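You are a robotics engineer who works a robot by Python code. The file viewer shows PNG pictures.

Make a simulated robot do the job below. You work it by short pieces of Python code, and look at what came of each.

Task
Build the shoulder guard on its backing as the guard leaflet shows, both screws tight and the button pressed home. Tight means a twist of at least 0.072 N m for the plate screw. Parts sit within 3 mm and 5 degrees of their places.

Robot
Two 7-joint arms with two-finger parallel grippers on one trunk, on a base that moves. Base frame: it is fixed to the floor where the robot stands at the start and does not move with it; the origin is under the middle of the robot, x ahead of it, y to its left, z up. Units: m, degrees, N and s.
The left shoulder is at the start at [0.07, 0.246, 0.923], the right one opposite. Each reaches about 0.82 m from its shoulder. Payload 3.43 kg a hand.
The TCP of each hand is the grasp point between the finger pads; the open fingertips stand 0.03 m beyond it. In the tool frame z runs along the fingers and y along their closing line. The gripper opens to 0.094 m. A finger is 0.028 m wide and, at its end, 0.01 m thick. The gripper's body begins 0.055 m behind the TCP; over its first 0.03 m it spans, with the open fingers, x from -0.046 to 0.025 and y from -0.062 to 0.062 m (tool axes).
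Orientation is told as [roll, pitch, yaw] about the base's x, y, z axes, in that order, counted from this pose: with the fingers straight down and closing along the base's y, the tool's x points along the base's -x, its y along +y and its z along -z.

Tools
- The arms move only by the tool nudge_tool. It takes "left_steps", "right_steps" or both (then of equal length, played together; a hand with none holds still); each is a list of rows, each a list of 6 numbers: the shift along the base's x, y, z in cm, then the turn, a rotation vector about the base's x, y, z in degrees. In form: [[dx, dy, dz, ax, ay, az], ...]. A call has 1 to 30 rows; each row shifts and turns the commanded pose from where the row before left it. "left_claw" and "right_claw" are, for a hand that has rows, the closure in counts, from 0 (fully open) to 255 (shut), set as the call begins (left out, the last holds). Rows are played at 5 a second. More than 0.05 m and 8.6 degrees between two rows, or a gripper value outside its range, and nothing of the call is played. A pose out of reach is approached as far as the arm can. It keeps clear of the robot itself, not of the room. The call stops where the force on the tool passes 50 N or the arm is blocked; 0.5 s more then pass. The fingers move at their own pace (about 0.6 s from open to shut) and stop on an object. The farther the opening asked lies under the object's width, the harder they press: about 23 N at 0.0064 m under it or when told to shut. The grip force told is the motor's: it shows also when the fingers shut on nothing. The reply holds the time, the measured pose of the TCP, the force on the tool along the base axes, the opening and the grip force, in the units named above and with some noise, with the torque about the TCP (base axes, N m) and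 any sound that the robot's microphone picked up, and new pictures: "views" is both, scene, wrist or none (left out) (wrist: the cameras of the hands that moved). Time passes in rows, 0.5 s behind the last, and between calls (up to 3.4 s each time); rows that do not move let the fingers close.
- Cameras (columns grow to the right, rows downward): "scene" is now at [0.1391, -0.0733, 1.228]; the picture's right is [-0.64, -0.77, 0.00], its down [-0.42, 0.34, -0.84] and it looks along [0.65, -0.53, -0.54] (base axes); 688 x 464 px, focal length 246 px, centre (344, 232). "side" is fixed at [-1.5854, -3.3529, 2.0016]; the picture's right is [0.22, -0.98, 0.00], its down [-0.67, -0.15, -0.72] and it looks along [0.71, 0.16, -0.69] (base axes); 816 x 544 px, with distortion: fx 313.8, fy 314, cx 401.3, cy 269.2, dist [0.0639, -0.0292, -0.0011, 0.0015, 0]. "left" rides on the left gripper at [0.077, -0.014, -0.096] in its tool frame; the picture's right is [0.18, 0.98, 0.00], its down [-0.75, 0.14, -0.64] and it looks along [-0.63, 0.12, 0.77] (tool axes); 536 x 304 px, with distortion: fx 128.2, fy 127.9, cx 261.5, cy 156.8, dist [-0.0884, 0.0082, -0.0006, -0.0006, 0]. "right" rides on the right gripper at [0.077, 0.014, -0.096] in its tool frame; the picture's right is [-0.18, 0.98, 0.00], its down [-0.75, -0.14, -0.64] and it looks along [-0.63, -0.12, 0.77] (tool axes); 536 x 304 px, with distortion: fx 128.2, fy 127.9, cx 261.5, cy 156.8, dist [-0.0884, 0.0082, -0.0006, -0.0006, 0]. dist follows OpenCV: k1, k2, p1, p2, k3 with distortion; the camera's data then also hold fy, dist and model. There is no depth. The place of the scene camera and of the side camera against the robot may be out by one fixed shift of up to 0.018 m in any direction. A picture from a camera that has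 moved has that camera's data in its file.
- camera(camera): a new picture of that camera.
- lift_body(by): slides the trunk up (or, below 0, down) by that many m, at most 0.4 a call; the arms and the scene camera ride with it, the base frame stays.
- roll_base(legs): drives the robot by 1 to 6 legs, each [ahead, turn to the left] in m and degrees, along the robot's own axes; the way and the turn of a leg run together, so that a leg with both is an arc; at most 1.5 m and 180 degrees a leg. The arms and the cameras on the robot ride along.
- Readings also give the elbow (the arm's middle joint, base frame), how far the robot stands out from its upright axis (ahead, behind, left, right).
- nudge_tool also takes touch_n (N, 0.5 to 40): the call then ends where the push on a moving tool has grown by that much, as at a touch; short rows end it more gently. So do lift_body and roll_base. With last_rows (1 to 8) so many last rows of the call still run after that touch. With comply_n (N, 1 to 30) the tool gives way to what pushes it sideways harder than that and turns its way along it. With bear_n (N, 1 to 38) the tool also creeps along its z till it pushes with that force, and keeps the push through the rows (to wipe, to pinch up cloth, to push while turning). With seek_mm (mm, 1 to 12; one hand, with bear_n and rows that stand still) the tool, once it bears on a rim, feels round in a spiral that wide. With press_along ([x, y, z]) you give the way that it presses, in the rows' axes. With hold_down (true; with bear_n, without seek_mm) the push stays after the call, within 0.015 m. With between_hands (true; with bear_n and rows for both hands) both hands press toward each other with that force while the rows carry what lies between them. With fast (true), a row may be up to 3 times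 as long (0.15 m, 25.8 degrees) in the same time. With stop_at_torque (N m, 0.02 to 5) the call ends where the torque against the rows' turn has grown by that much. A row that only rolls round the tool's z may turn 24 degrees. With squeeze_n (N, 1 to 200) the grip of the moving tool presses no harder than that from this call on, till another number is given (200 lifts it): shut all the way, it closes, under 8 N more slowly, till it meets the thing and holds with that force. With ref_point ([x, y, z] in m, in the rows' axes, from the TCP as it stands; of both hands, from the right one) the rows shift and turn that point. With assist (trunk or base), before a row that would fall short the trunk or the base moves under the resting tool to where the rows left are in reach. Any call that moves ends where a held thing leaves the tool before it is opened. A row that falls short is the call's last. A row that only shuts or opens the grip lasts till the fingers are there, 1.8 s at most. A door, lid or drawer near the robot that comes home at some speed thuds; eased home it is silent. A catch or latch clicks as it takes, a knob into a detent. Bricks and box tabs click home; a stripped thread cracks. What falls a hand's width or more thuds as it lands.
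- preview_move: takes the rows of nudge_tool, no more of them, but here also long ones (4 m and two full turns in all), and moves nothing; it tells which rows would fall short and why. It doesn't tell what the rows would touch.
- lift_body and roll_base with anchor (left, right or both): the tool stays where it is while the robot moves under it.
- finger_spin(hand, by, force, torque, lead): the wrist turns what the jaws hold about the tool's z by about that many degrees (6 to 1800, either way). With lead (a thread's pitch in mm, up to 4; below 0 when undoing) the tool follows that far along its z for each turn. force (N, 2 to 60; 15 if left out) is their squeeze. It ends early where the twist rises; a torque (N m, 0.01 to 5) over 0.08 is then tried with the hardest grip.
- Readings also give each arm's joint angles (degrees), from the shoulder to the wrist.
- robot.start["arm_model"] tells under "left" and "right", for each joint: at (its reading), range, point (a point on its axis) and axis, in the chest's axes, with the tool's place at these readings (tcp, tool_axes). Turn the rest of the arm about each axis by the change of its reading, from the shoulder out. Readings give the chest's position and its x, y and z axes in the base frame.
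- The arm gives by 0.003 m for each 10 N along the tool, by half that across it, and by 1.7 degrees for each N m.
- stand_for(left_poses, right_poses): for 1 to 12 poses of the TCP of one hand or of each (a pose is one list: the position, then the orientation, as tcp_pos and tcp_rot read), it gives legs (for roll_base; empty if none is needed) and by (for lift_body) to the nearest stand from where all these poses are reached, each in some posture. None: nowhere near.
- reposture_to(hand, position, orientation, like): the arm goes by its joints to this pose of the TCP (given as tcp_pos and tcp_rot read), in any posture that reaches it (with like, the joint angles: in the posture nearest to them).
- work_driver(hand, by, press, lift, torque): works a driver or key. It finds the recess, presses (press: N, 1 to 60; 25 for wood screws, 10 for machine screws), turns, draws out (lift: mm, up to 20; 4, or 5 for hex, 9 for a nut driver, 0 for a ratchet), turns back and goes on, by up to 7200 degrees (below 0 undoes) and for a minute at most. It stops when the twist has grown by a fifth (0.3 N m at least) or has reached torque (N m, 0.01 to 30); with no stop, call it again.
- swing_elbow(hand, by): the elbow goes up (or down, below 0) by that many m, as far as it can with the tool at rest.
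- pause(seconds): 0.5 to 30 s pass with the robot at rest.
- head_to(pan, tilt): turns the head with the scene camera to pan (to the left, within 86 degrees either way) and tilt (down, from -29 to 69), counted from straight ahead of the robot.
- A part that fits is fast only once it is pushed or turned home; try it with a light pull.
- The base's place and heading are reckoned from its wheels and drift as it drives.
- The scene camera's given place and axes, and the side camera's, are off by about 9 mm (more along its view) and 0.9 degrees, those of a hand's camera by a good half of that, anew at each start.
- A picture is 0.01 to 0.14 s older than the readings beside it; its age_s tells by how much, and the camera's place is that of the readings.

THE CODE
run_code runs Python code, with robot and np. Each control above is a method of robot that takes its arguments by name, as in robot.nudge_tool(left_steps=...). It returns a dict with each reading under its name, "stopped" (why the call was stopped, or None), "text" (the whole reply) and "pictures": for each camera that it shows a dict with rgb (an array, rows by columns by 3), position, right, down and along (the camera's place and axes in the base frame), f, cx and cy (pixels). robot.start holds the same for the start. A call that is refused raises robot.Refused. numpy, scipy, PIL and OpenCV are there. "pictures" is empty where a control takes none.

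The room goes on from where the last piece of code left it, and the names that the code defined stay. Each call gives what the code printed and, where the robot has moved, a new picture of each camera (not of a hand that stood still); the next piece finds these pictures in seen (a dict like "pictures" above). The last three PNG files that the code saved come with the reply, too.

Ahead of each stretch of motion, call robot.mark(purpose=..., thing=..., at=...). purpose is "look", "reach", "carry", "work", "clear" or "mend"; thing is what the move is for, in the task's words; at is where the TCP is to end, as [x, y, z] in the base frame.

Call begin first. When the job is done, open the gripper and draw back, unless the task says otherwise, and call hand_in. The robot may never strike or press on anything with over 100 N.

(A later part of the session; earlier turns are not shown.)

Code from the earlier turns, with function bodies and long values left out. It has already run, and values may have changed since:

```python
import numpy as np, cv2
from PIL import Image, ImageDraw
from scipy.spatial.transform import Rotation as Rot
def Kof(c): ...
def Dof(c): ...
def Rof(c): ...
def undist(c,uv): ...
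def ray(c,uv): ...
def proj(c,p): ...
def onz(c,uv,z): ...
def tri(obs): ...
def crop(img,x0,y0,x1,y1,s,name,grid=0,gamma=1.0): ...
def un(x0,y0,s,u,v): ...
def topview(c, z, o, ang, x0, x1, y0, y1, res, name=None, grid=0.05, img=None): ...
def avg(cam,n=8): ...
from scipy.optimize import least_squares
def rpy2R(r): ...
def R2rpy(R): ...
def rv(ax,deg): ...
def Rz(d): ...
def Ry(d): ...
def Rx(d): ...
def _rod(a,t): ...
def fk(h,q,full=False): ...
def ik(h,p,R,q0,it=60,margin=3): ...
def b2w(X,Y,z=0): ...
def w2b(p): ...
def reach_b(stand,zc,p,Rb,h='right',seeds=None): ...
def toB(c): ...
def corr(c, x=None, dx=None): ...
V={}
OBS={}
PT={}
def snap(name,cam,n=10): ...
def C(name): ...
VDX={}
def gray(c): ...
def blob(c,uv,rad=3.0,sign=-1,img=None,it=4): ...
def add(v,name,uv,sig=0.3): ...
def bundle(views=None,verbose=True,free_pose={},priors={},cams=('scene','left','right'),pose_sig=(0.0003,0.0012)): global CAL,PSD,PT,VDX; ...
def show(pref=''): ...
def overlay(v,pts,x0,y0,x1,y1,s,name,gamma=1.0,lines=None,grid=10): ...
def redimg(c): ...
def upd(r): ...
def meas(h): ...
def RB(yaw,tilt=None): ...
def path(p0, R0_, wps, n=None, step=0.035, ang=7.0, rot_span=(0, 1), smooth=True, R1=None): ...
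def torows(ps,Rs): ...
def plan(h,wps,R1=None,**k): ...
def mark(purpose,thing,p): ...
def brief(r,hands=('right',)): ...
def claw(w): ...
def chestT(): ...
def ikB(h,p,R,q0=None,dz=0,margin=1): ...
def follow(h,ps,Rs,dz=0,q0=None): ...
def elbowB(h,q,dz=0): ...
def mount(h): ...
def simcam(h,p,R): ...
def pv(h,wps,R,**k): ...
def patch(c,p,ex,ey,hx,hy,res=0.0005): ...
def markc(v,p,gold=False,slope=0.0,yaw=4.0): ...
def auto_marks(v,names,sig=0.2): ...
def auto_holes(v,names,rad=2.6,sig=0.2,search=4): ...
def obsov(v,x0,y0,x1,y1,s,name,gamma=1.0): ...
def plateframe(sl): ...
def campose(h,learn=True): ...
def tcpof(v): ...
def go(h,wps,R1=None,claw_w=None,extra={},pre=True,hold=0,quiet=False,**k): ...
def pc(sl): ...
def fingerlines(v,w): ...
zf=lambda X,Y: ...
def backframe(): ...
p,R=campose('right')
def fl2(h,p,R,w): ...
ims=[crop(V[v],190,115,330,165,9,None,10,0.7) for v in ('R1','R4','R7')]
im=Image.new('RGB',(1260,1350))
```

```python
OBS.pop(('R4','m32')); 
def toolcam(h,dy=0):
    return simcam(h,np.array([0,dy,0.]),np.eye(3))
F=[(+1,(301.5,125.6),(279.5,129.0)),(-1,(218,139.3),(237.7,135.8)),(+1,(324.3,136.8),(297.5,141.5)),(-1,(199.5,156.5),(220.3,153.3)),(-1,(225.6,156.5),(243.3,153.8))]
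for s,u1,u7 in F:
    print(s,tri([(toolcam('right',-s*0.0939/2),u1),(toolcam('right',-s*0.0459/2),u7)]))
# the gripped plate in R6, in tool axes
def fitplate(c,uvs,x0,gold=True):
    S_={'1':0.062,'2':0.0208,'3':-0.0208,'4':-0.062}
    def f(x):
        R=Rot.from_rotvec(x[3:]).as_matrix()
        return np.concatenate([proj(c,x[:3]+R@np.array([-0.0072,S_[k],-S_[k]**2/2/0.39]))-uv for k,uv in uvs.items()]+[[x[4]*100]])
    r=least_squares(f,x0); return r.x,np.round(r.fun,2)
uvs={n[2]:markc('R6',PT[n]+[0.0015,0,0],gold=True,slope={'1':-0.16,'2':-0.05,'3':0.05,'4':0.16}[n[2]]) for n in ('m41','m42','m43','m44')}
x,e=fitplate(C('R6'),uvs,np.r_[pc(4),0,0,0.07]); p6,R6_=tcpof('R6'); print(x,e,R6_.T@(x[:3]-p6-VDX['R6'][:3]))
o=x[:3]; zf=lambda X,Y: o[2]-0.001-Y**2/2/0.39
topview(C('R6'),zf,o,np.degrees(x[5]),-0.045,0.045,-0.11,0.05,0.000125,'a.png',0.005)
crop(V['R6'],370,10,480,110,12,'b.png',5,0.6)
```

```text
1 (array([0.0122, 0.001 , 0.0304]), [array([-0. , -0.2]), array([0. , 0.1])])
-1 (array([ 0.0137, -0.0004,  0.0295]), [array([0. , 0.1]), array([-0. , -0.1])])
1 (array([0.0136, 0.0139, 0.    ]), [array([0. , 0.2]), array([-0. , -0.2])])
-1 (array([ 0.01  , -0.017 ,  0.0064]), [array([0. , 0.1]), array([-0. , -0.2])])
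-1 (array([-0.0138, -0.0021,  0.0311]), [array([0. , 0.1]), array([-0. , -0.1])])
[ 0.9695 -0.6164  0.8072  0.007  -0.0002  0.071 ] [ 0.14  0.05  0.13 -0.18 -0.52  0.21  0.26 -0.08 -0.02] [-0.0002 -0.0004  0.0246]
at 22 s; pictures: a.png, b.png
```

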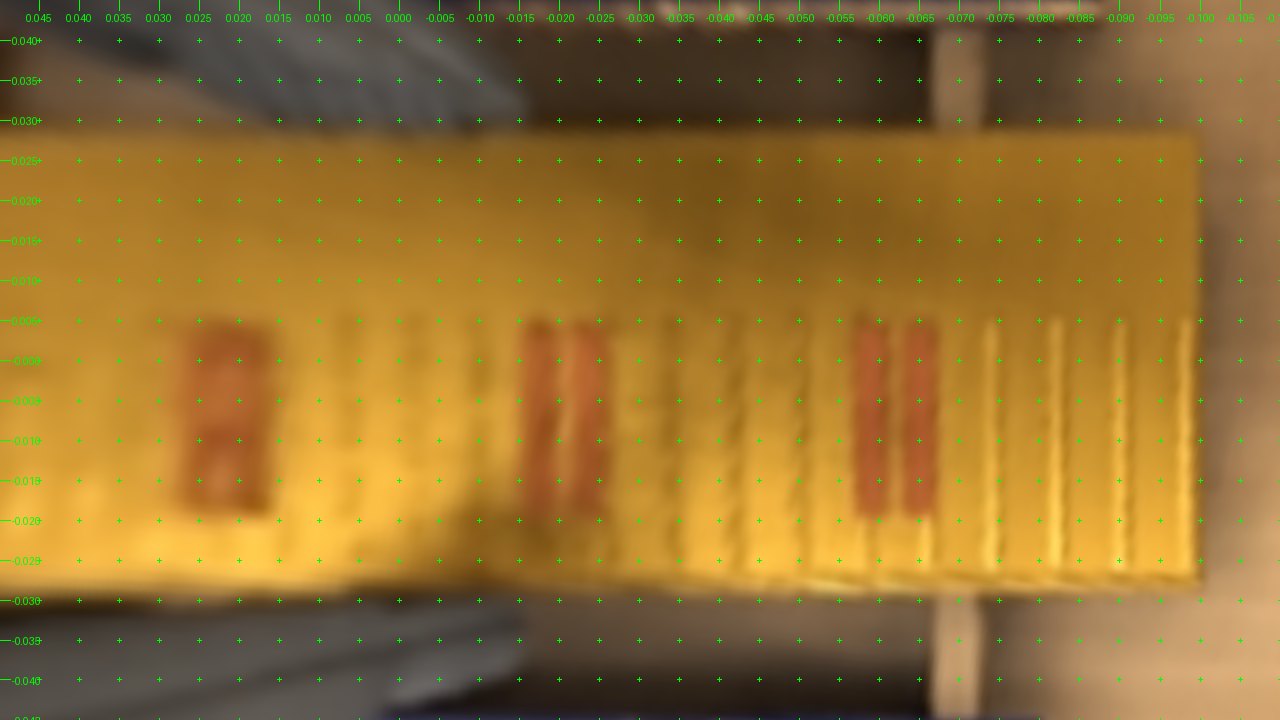

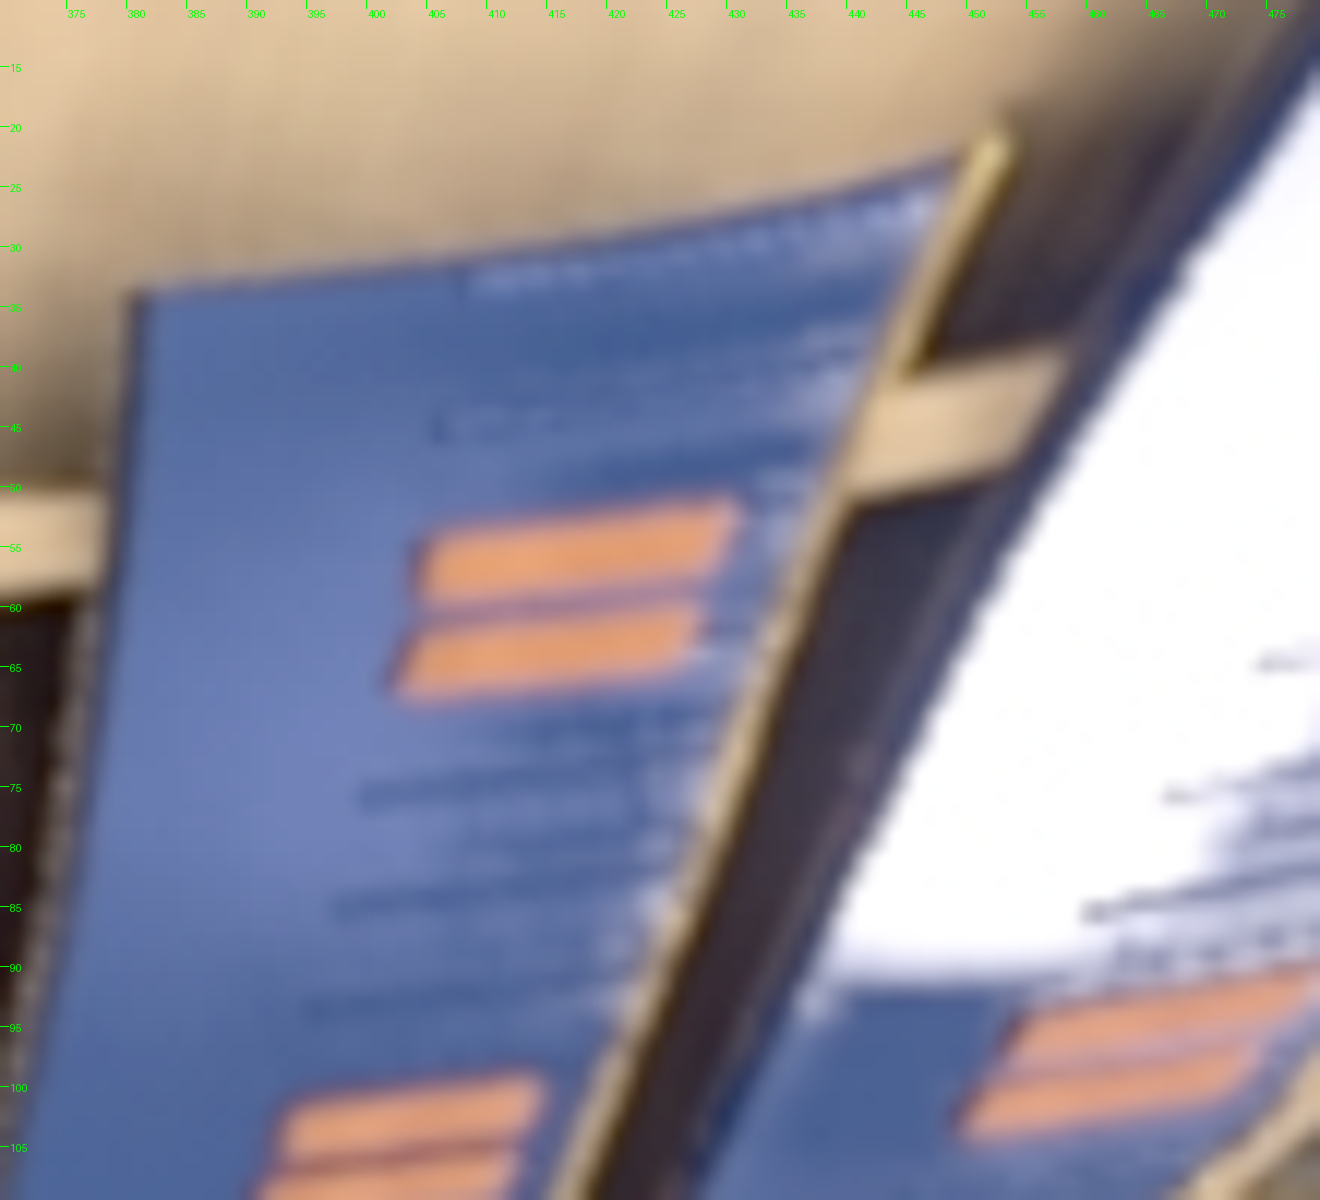

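```python
bundle(verbose=False,pose_sig=(0.0005,0.0015))
g=pc(4)+[-0.0015,0.005,0]
mark('mend','the gold plate',g+[0,0,0.022])
r=go('right',[g+[0,0,0.075],g+[0,0,0.038]],RB(93.6),claw_w=0.063,step=0.035,rot_span=(0,0.7))
snap('R8','right')
auto_marks('R8',['m64','m63','m62','m54','m53','m34','m33','m24','m23','m22','m21'],0.15)
bundle(pose_sig=(0.0005,0.0015))
SL={'1':-0.16,'2':-0.05,'3':0.05,'4':0.16}
def locate(v,o,yaw,gold=False,ks='1234',R_=None):
    c=C(v) if isinstance(v,str) else v; S_={'1':0.062,'2':0.0208,'3':-0.0208,'4':-0.062}; x=np.r_[o,0,0,np.radians(yaw)]
    for it in range(2):
        R=Rot.from_rotvec(x[3:]).as_matrix()
        uvs={k:markc(c,x[:3]+R@np.array([-0.0072,S_[k],-S_[k]**2/2/0.39]),gold=gold,slope=SL[k],yaw=np.degrees(x[5])) for k in ks}
        uvs={k:u for k,u in uvs.items() if u is not None}
        x,e=fitplate(c,uvs,x)
    return x,e
x,e=locate('R8',g,3.6,True); print(x[:3],np.degrees(x[3:]),e); print(tcpof('R8')[0]+VDX['R8'][:3])
o=x[:3]; zf=lambda X,Y: o[2]-0.001-Y**2/2/0.39
topview(C('R8'),zf,o,np.degrees(x[5]),-0.06,0.06,-0.11,0.11,0.0002,'a.png',0.01)
```

```text
right p [ 0.9675 -0.6132  0.848 ] rpy [ 0.2  0.1 93.6] F [0.  0.3 0.7] T [-0.02 -0.04  0.02] open 0.0626 grip 0.0 q [150.0, 40.3, -34.5, 103.3, -11.7, -35.6, -82.9]
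t 23.7 chest [0.2527, -0.4302, 1.1423] stopped: None
right joints allow a turn about the tool's z of: [310.0, -110.0]
  cam-tcp [ 0.9657 -0.6119  0.8473] [ 0.17  0.07 93.6 ] err mm [-0.7  0.5  1.1]
scene mm [-10.48   2.23  19.7 ] deg [-0.67 -0.77  0.84] sd [2.21 2.82 2.23] [0.14 0.18 0.14]
left mm [ 1.3  -2.82 -1.61] deg [ 0.34 -0.09 -0.42] sd [1.54 2.47 2.78] [0.17 0.17 0.16]
right mm [ 2.73 -3.11 -3.29] deg [ 0.22 -0.36  0.53] sd [1.09 1.97 2.45] [0.14 0.15 0.15]
L1 24 rms 0.15 dx [-0.29  0.31  0.04] [ 0.02 -0.01  0.01] 
L3 13 rms 0.22 dx [ 0.16 -0.38  0.01] [-0.03  0.02 -0.  ] 
R1 33 rms 0.13 dx [-0.    0.16  0.26] [ 0.03 -0.02  0.06] 
R3 21 rms 0.14 dx [ 0.01 -0.14  0.66] [ 0.01  0.01 -0.03] 
R4 17 rms 0.08 dx [ 0.09  1.   -0.55] [0.02 0.01 0.04] 
R5 16 rms 0.06 dx [-0.41 -0.01 -0.54] [ 0.01  0.05 -0.01] 
R6 12 rms 0.07 dx [-0.06 -0.4  -0.59] [-0.03 -0.01  0.01] 
R7 10 rms 0.08 dx [-0.14  0.21  0.32] [-0.01 -0.04 -0.04] 
R8 11 rms 0.05 dx [ 0.62 -0.78  0.42] [-0.03 -0.03 -0.04] 
S1 38 rms 0.12 dx [-0.13  0.17  0.45] [ 0.02 -0.01  0.01] [('m51', [np.float64(0.0), np.float64(-0.6)])]
S3 27 rms 0.08 dx [ 0.16 -0.15 -0.47] [-0.01  0.01 -0.01] 
[ 0.9669 -0.6116  0.8067] [ 0.0004 -0.0083  3.5576] [ 0.15  0.09  0.05 -0.27 -0.42  0.27  0.23 -0.09 -0.01]
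[ 0.9663 -0.6127  0.8477]
at 24 s; pictures: scene, right, side, a.png
```

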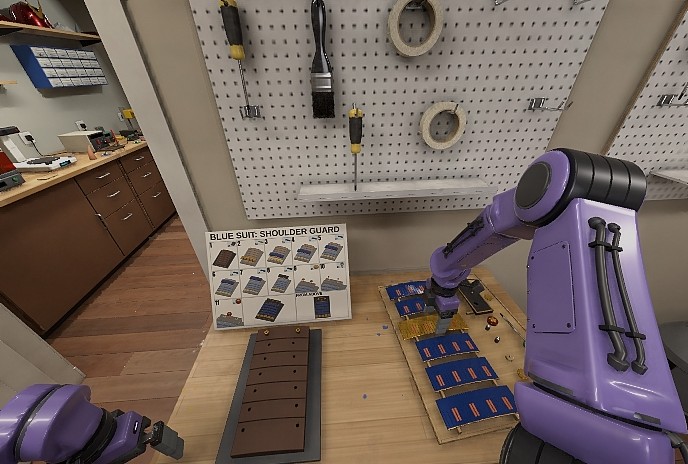

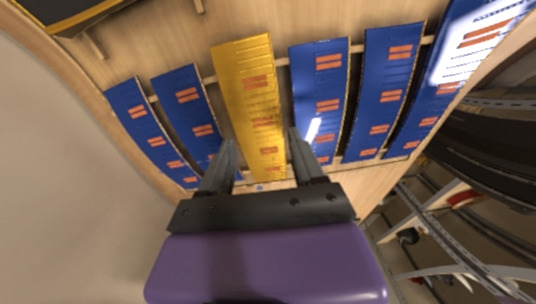

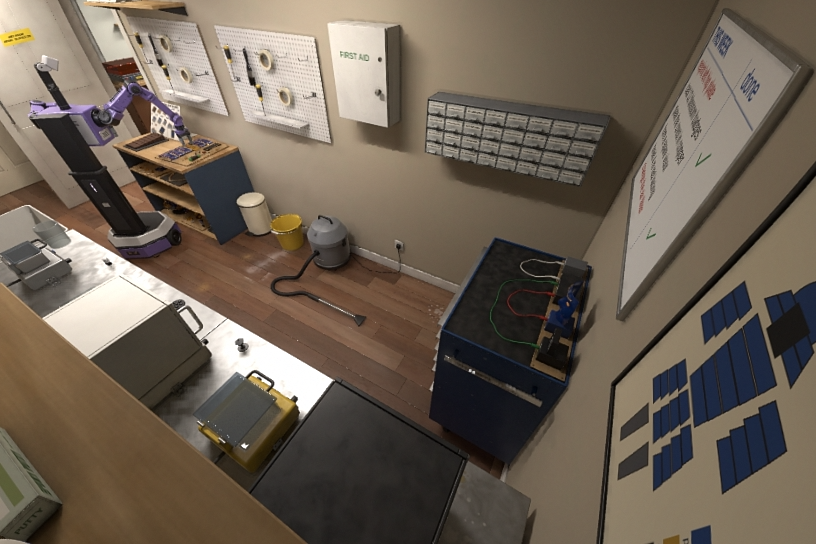

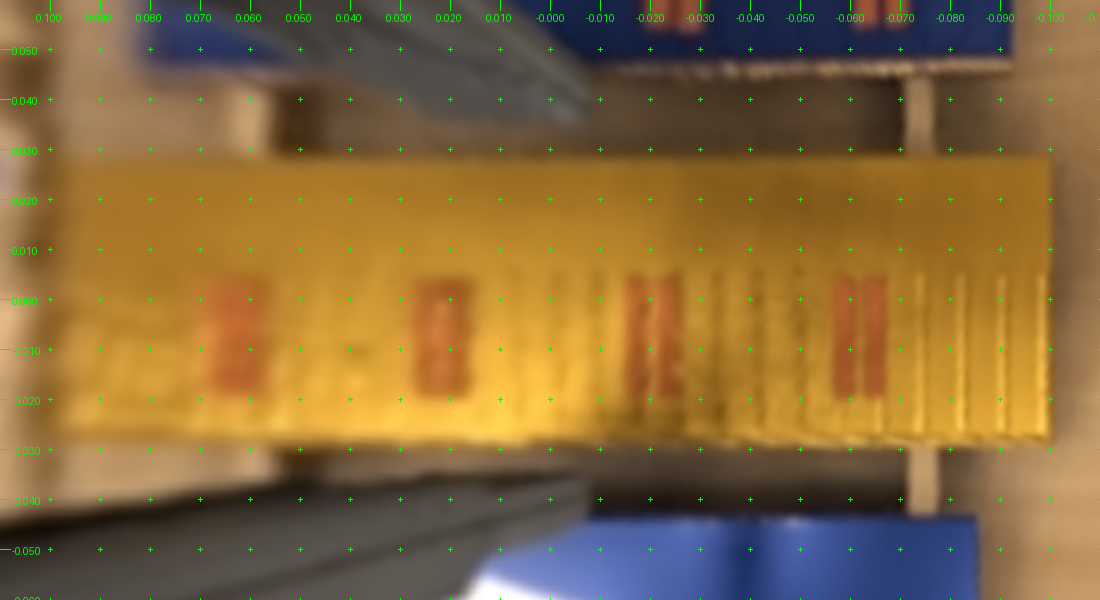

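```python
lib9='''
def truepose(v):
    p,R=tcpof(v)
    if v in VDX:
        c=V[v]['position']; Q=Rot.from_rotvec(VDX[v][3:]).as_matrix(); p=c+VDX[v][:3]+Q@(p-c); R=Q@R
    return p,R
def rel(h,dp,R0_=None,R1=None,n=1,claw_w=None,hold=0,quiet=False,even=False,**extra):
    # a straight step from the commanded pose
    I=np.eye(3); dR=I if R1 is None else R1@R0_.T
    if even:
        ps=np.outer(np.linspace(0,1,n+1),dp); Rs=[Rot.from_rotvec(Rot.from_matrix(dR).as_rotvec()*t).as_matrix() for t in np.linspace(0,1,n+1)]
    else: ps,Rs=path(np.zeros(3),I,[dp],n=n,R1=dR)
    kw={h+'_steps':torows(ps,Rs)+[[0.]*6]*hold}; kw.update(extra)
    if claw_w is not None: kw[h+'_claw']=claw(claw_w) if claw_w>0 else 255
    r=robot.nudge_tool(**kw)
    if quiet: upd(r)
    else: brief(r,(h,))
    p,R=campose(h); print('  cam-tcp',np.round(p,4),np.round(R2rpy(R),2))
    return r
def inhand(v,gold=False,ks='1234',z=0.023):
    p,R=tcpof(v); c=corr(V[v]); yaw=R2rpy(R)[2]-90
    x,e=locate(c,p+R@np.array([0,0,z]),yaw,gold,ks)
    Rp=Rot.from_rotvec(x[3:]).as_matrix()
    o=R.T@(x[:3]-p); Ro=R.T@Rp
    print('in hand mm',np.round(o*1e3,2),'rot',np.round(np.degrees(Rot.from_matrix(RB(90)@Ro).as_rotvec()),2),'res',e)
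    return o,Ro
'''
open('lib9.py','w').write(lib9); exec(lib9)
p,R=truepose('R8'); tg=x[:3]+[0.0003,0,0.0225]
mark('mend','the gold plate',tg)
r=rel('right',tg-p,R,RB(93.56),n=4,touch_n=5)
if r['stopped'] is None:
    r=rel('right',np.zeros(3),n=2,claw_w=0.046)
    snap('R9','right',6); inhand('R9',True)
    mark('carry','the gold plate',tg+[0,0,0.045])
    r=rel('right',np.array([0,0,0.045]),n=6)
    snap('R10','right'); inhand('R10',True); snap('S10','scene',6); snap('L10','left',6)
    crop(V['L10'],0,20,100,160,8,'a.png',10,0.7); crop(V['S10'],380,270,500,360,10,'b.png',10,0.7)
```

```text
right p [ 0.9669 -0.6117  0.8307] rpy [ 0.2  0.1 93.6] F [-0.2  0.8 -0.3] T [-0.    0.01  0.01] open 0.0626 grip 0.0 q [146.6, 41.8, -32.7, 102.1, -12.7, -33.4, -83.0]
t 25.0 chest [0.2529, -0.4304, 1.1423] stopped: None
right joints allow a turn about the tool's z of: [310.0, -120.0]
  cam-tcp [ 0.967  -0.612   0.8287] [ 0.12  0.13 93.54]
right p [ 0.9666 -0.6118  0.8306] rpy [-0.3  0.2 93.7] F [-0.4  0.4  0.6] T [0.01 0.04 0.  ] open 0.0561 grip 23.4 q [146.7, 41.7, -32.9, 102.4, -13.0, -32.6, -83.1]
t 25.7 chest [0.2527, -0.4302, 1.1422] stopped: None
right joints allow a turn about the tool's z of: [310.0, -120.0]
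  cam-tcp [ 0.9666 -0.6112  0.8279] [-0.22  0.26 93.62]
in hand mm [-0.62 -0.22 22.16] rot [-0.06  0.23 -0.15] res [-0.04  0.11  0.1  -0.23 -0.09  0.16  0.02 -0.04  0.  ]
right p [ 0.9675 -0.612   0.8741] rpy [ 0.1  0.2 93.6] F [ 0.3 -0.2 -1.2] T [0.01 0.01 0.03] open 0.0561 grip 23.3 q [154.3, 37.9, -36.3, 104.7, -10.5, -38.7, -82.3]
t 27.4 chest [0.2528, -0.4303, 1.1422] stopped: None
right joints allow a turn about the tool's z of: [300.0, -110.0]
  cam-tcp [ 0.967  -0.6118  0.8739] [ 0.06  0.17 93.59]
in hand mm [-0.61 -0.21 22.08] rot [-0.08 -0.05 -0.26] res [-0.05  0.1   0.15 -0.22 -0.15  0.16  0.05 -0.04 -0.  ]
at 27 s; pictures: scene, right, side, a.png, b.png
```

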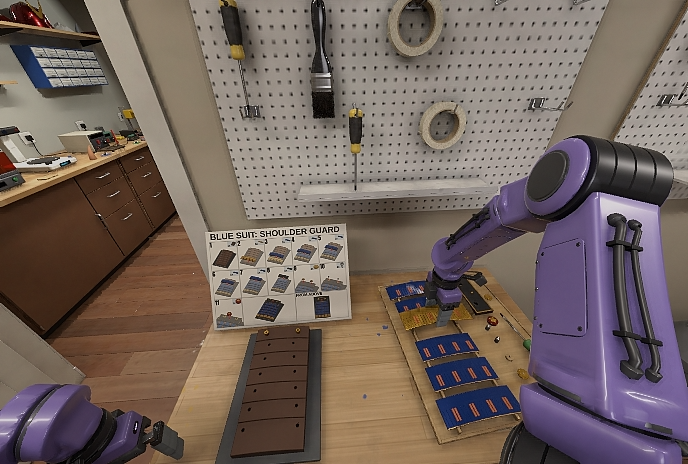

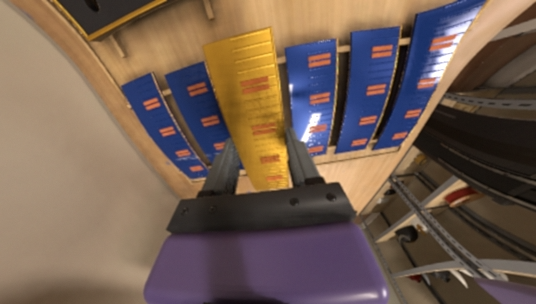

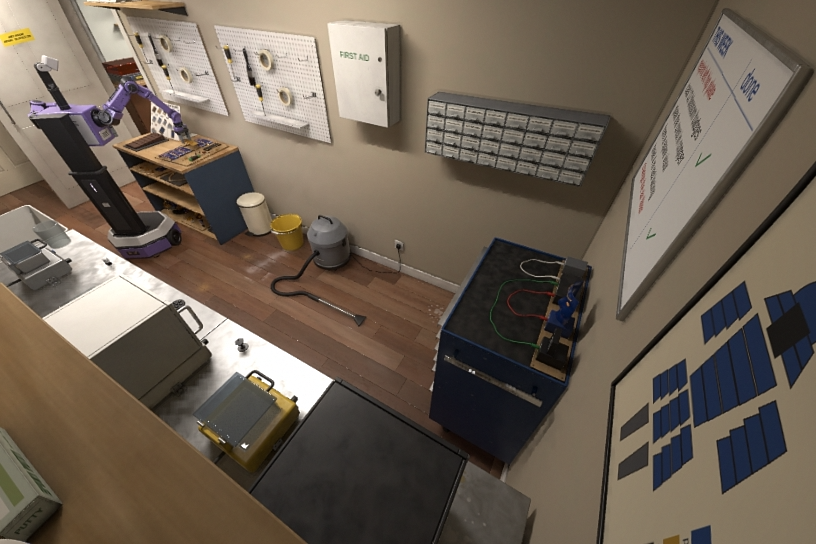

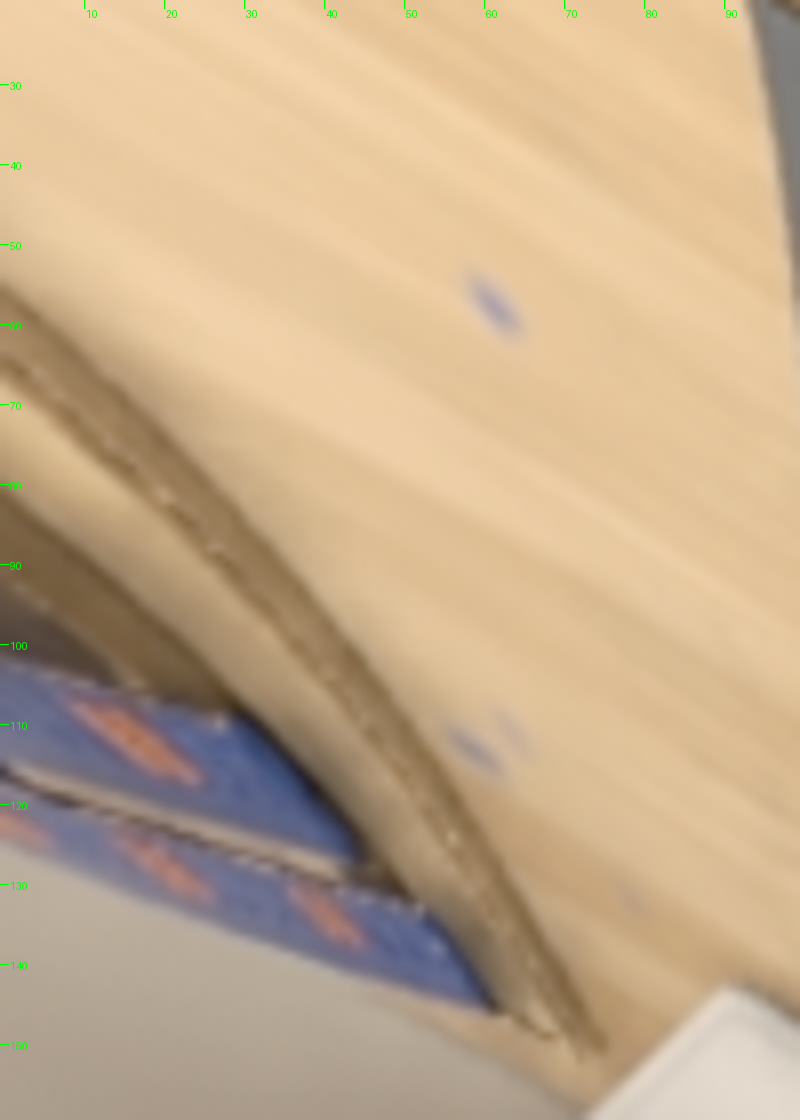

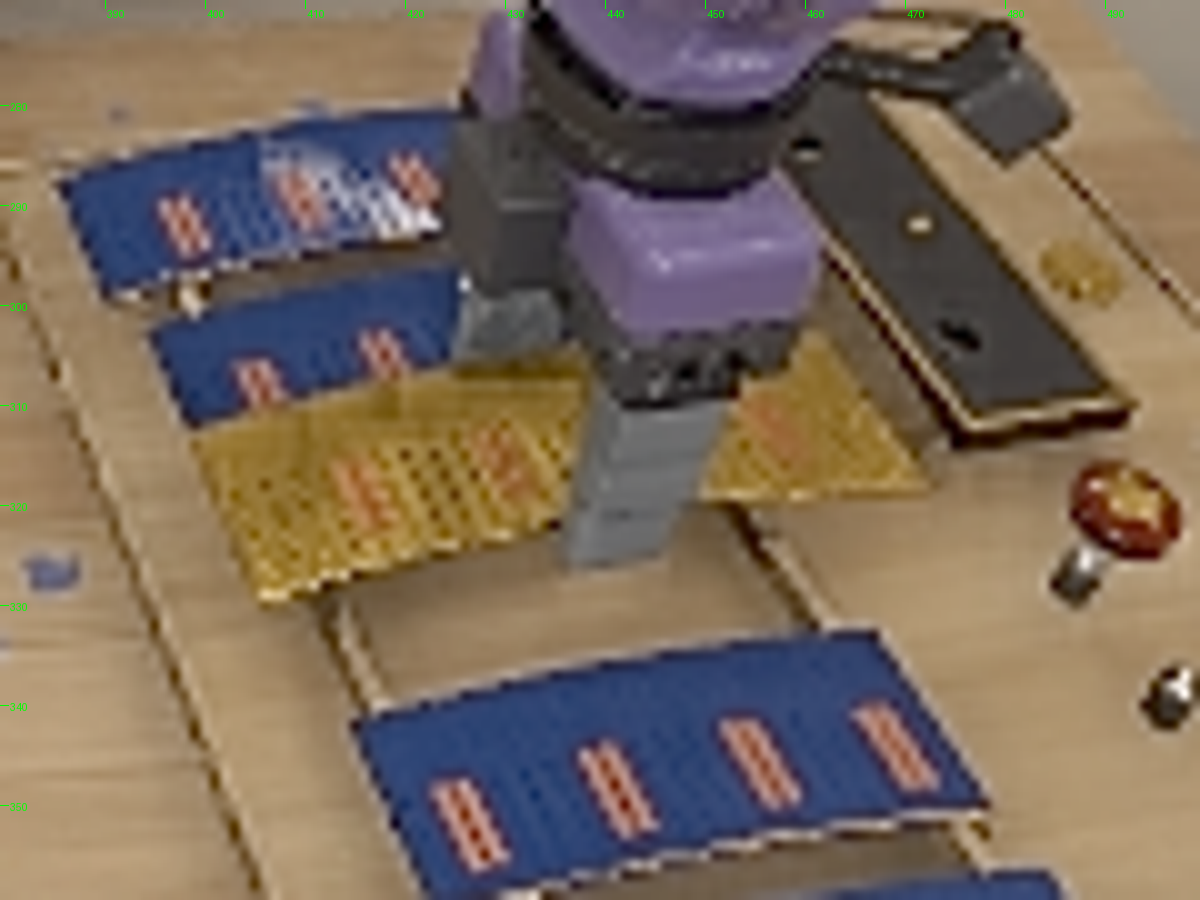

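```python
h0,hd,y1,y2,sp=backframe(); print(h0,hd,y1,y2)
ex=Rz(y1)@[1,0,0]
seat=h0-0.019*ex
tg=np.r_[seat[:2],0.872]
mark('carry','the gold plate',np.r_[seat[:2],0.843])
r=go('right',[[0.80,-0.29,0.892],tg],RB(90+y1+0.2),step=0.03)
snap('R11','right'); snap('L11','left',8); snap('S11','scene',6)
inhand('R11',True)
crop(V['R11'],0,0,340,220,4,'a.png',10,0.6); crop(V['L11'],40,0,230,200,6,'b.png',10,0.7)
```

```text
[ 0.7565 -0.1716  0.8102] [ 0.0358 -0.001   0.0038] -1.663362253554934 -1.680920011834036
right p [ 0.7368 -0.1715  0.8727] rpy [-0.3 -0.3 88.6] F [-0.7  0.3 -0.2] T [-0.01 -0.02 -0.01] open 0.0563 grip 23.1 q [141.9, -12.4, 25.0, 114.1, -5.9, -31.1, -7.5]
t 32.5 chest [0.2526, -0.4299, 1.1421] stopped: None
right joints allow a turn about the tool's z of: [10.0, -220.0]
  cam-tcp [ 0.736  -0.1697  0.871 ] [-0.25 -0.28 88.53] err mm [-1.5  1.3 -1. ]
in hand mm [-0.54  0.03 21.96] rot [-0.04  0.25 -0.21] res [-0.1   0.13  0.18 -0.27 -0.09  0.18  0.01 -0.04  0.  ]
at 33 s; pictures: scene, right, side, a.png, b.png
```

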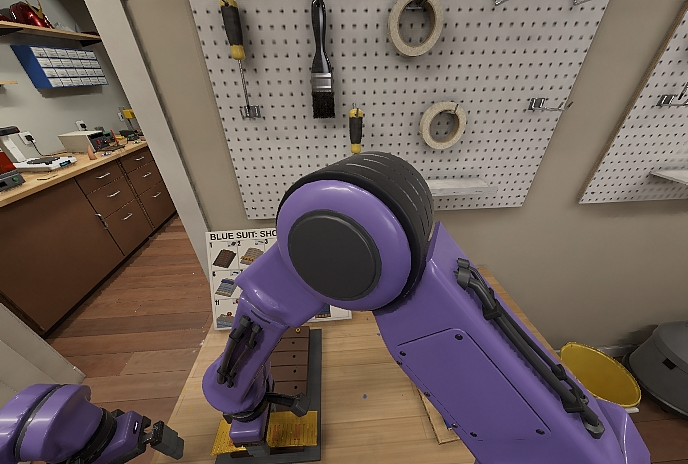

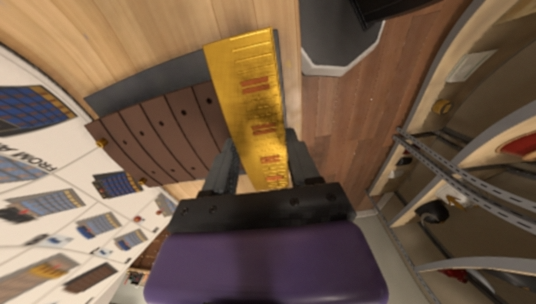

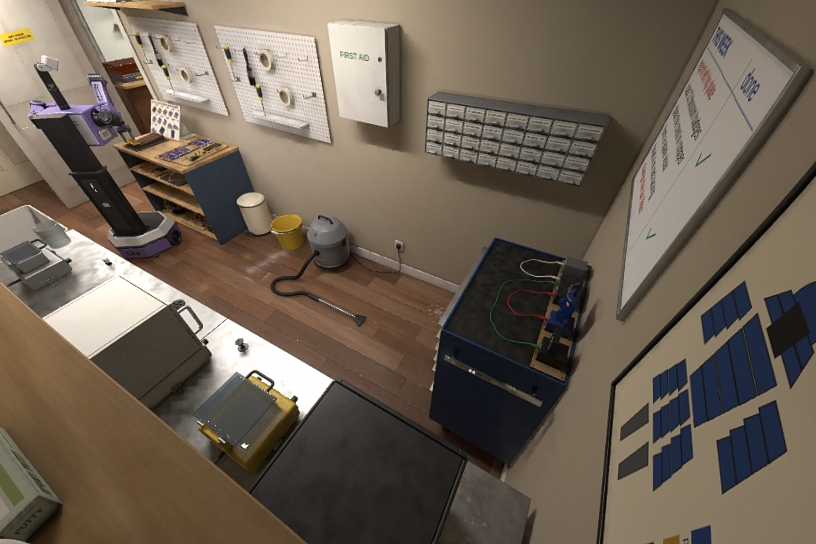

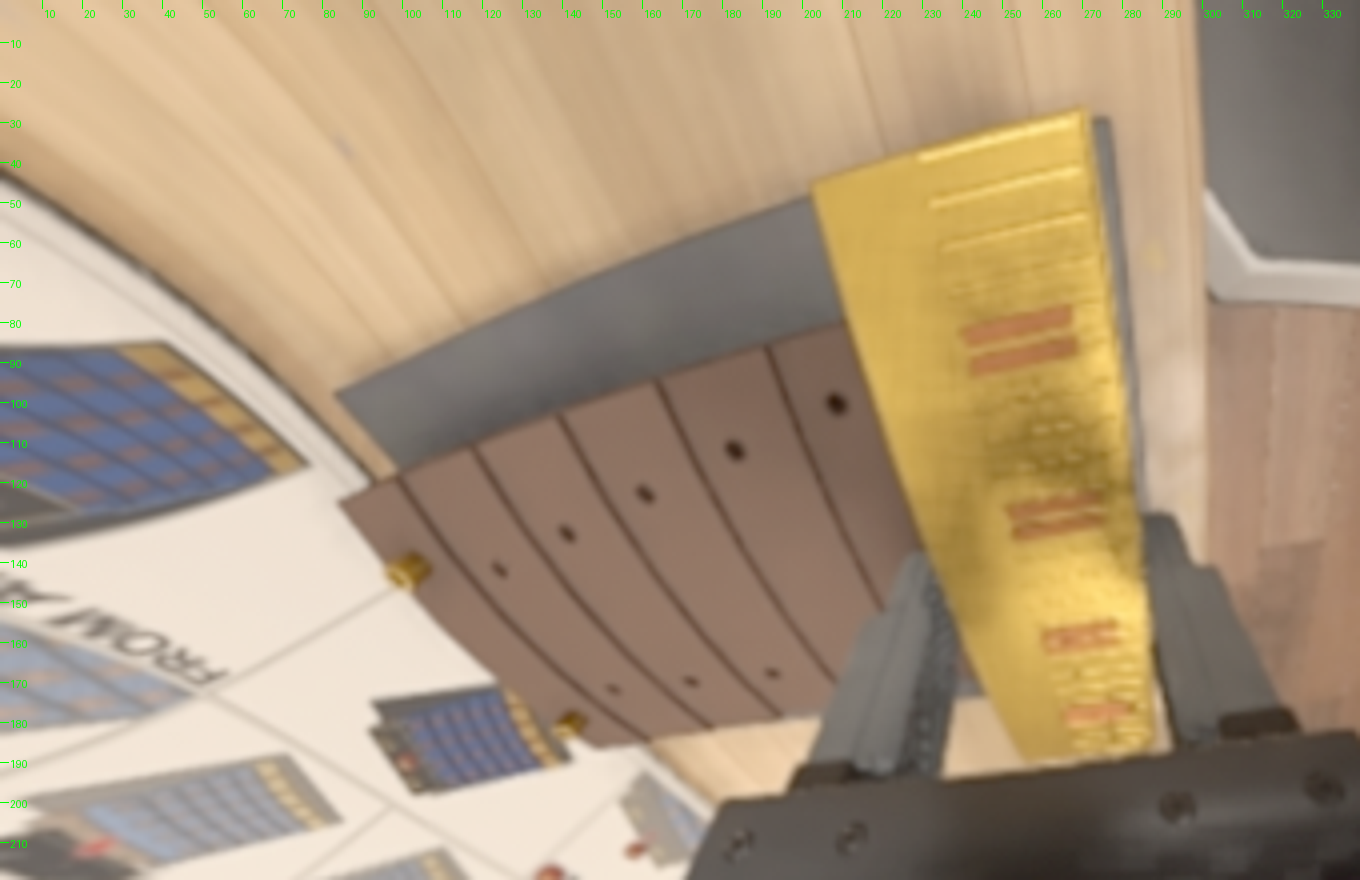

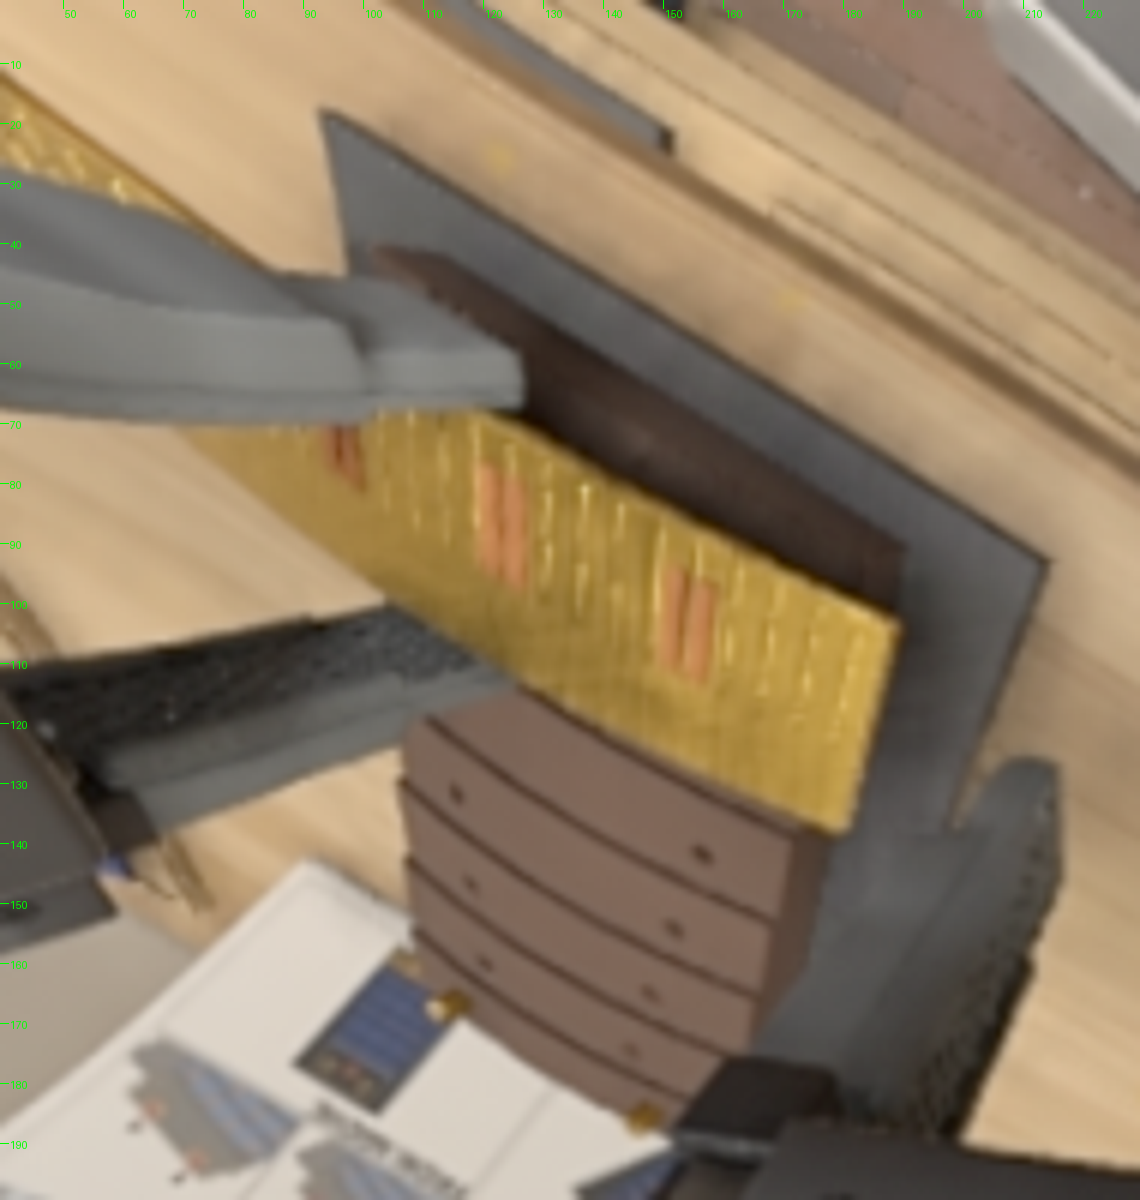

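```python
auto_holes('R11',['h2R','h3R','h4R','h5R','h6R','h4L','h5L','h6L'],rad=3.2,sig=0.15,search=3)
auto_holes('L11',['h3L','h4L','h5L','h6L','h4R','h5R','h6R'],rad=2.6,sig=0.3,search=2)
S_={'1':0.062,'2':0.0208,'3':-0.0208,'4':-0.062}
p,R=tcpof('R11'); o,Ro=inhand('R11',True)
for k in '1234':
    q=p+R@(o+Ro@np.array([-0.0072,S_[k],-S_[k]**2/2/0.39]))
    add('R11','g11'+k,markc('R11',q,True,SL[k],-1.6),0.3)
    if k in '12': add('L11','g11'+k,markc('L11',q,True,SL[k],-1.6),0.4)
bundle(pose_sig=(0.0005,0.0015)); show('h'); show('g11')
h0,hd,y1,y2,sp=backframe(); print(h0,hd,y1,y2,sp)
def zback(X,Y):
    k=np.clip(np.floor((X-0.011)/hd[0])+1,0,6); return h0[2]+0.057**2/2/0.39+k*0.0034-Y**2/2/0.39
print([ (PT['h%dL'%i][2]+PT['h%dR'%i][2])/2+(sp[i-1]/2)**2/2/0.39 for i in range(1,7)])
topview(C('R11'),zback,h0,y1,0.01,0.26,-0.09,0.09,0.00025,'a.png',0.01)
topview(C('S1'),zback,h0,y1,-0.07,0.26,-0.1,0.1,0.0003,'b.png',0.01)
topview(C('L1'),zback,h0,y1,-0.07,0.26,-0.1,0.1,0.0003,'c.png',0.01)
```

```text
in hand mm [-0.54  0.03 21.96] rot [-0.04  0.25 -0.21] res [-0.1   0.13  0.18 -0.27 -0.09  0.18  0.01 -0.04  0.  ]
scene mm [-9.97  3.69 15.76] deg [-0.58 -0.91  0.61] sd [1.62 2.67 1.97] [0.13 0.12 0.1 ]
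left mm [ 4.61 -5.09 -2.33] deg [ 0.4  -0.09 -0.66] sd [1.17 2.01 2.6 ] [0.15 0.13 0.1 ]
right mm [ 2.21 -4.13 -4.56] deg [ 0.18 -0.27  0.29] sd [0.86 1.93 2.36] [0.13 0.09 0.09]
L1 24 rms 0.16 dx [-0.11  0.48  0.44] [ 0.01 -0.09  0.04] 
L11 9 rms 1.26 dx [ 0.13 -0.21 -0.2 ] [ 0.    0.09 -0.03] [('h5L', [np.float64(2.5), np.float64(-2.2)]), ('h6L', [np.float64(2.0), np.float64(-1.8)]), ('h5R', [np.float64(2.4), np.float64(-1.5)])]
L3 13 rms 0.23 dx [-0.24 -0.33 -0.19] [-0.01 -0.   -0.02] 
R1 33 rms 0.21 dx [0.01 0.31 0.65] [ 0.04 -0.05  0.07] [('h6R', [np.float64(0.2), np.float64(1.3)])]
R11 10 rms 0.77 dx [ 0.64 -0.56  0.33] [-0.01 -0.05 -0.01] [('h6R', [np.float64(3.3), np.float64(-1.0)])]
R3 21 rms 0.14 dx [-0.02 -0.17  0.84] [ 0.01  0.02 -0.03] 
R4 17 rms 0.08 dx [ 0.1   1.03 -0.74] [0.   0.01 0.04] 
R5 16 rms 0.06 dx [-0.38  0.04 -0.81] [-0.    0.05 -0.01] 
R6 12 rms 0.07 dx [-0.03 -0.36 -0.87] [-0.04 -0.02  0.02] 
R7 10 rms 0.09 dx [-0.73  0.49  0.36] [ 0.01  0.01 -0.05] 
R8 11 rms 0.05 dx [ 0.61 -0.74  0.21] [-0.04 -0.03 -0.04] 
S1 38 rms 0.26 dx [ 0.08  0.04 -0.01] [0.01 0.   0.01] [('h6R', [np.float64(-0.1), np.float64(-2.0)]), ('m51', [np.float64(0.0), np.float64(-0.6)])]
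S3 27 rms 0.24 dx [-0.05 -0.01 -0.02] [-0.  0. -0.] [('h6R', [np.float64(0.0), np.float64(-1.6)])]
h1L [ 0.7551 -0.1141  0.8082] [0.9 1.  2.9]
h1R [ 0.7523 -0.2282  0.8084] [0.9 0.9 2.9]
h2L [ 0.7909 -0.1201  0.8122] [0.9 0.9 2.9]
h2R [ 0.7881 -0.224   0.8125] [0.9 0.9 2.9]
h3L [ 0.8268 -0.1259  0.8159] [0.9 0.9 2.9]
h3R [ 0.8245 -0.2198  0.8159] [0.9 0.9 2.9]
h4L [ 0.8631 -0.1317  0.8193] [0.9 0.9 2.9]
h4R [ 0.8608 -0.2156  0.8193] [0.9 0.9 2.9]
h5L [ 0.8984 -0.1379  0.8237] [0.9 0.9 3. ]
h5R [ 0.8966 -0.2116  0.8236] [0.9 0.9 3. ]
h6L [ 0.9339 -0.1438  0.8276] [1.  0.9 3. ]
h6R [ 0.9349 -0.2077  0.8313] [1.  0.9 3. ]
g111 [ 0.731  -0.1089  0.8447] [1.  1.1 2.9]
g112 [ 0.7304 -0.1497  0.849 ] [1.  1.1 2.9]
[ 0.7535 -0.1711  0.8079] [ 0.0361 -0.0009  0.0041] -1.4453409652592593 -1.1843540434847073 [0.1141 0.1039 0.094  0.0839 0.0737 0.0639]
[np.float64(0.8124465207164224), np.float64(0.8158101894200804), np.float64(0.8187315455318154), np.float64(0.8215889056419261), np.float64(0.8253895195495781), np.float64(0.830735859271687)]
at 33 s; pictures: a.png, b.png, c.png
```

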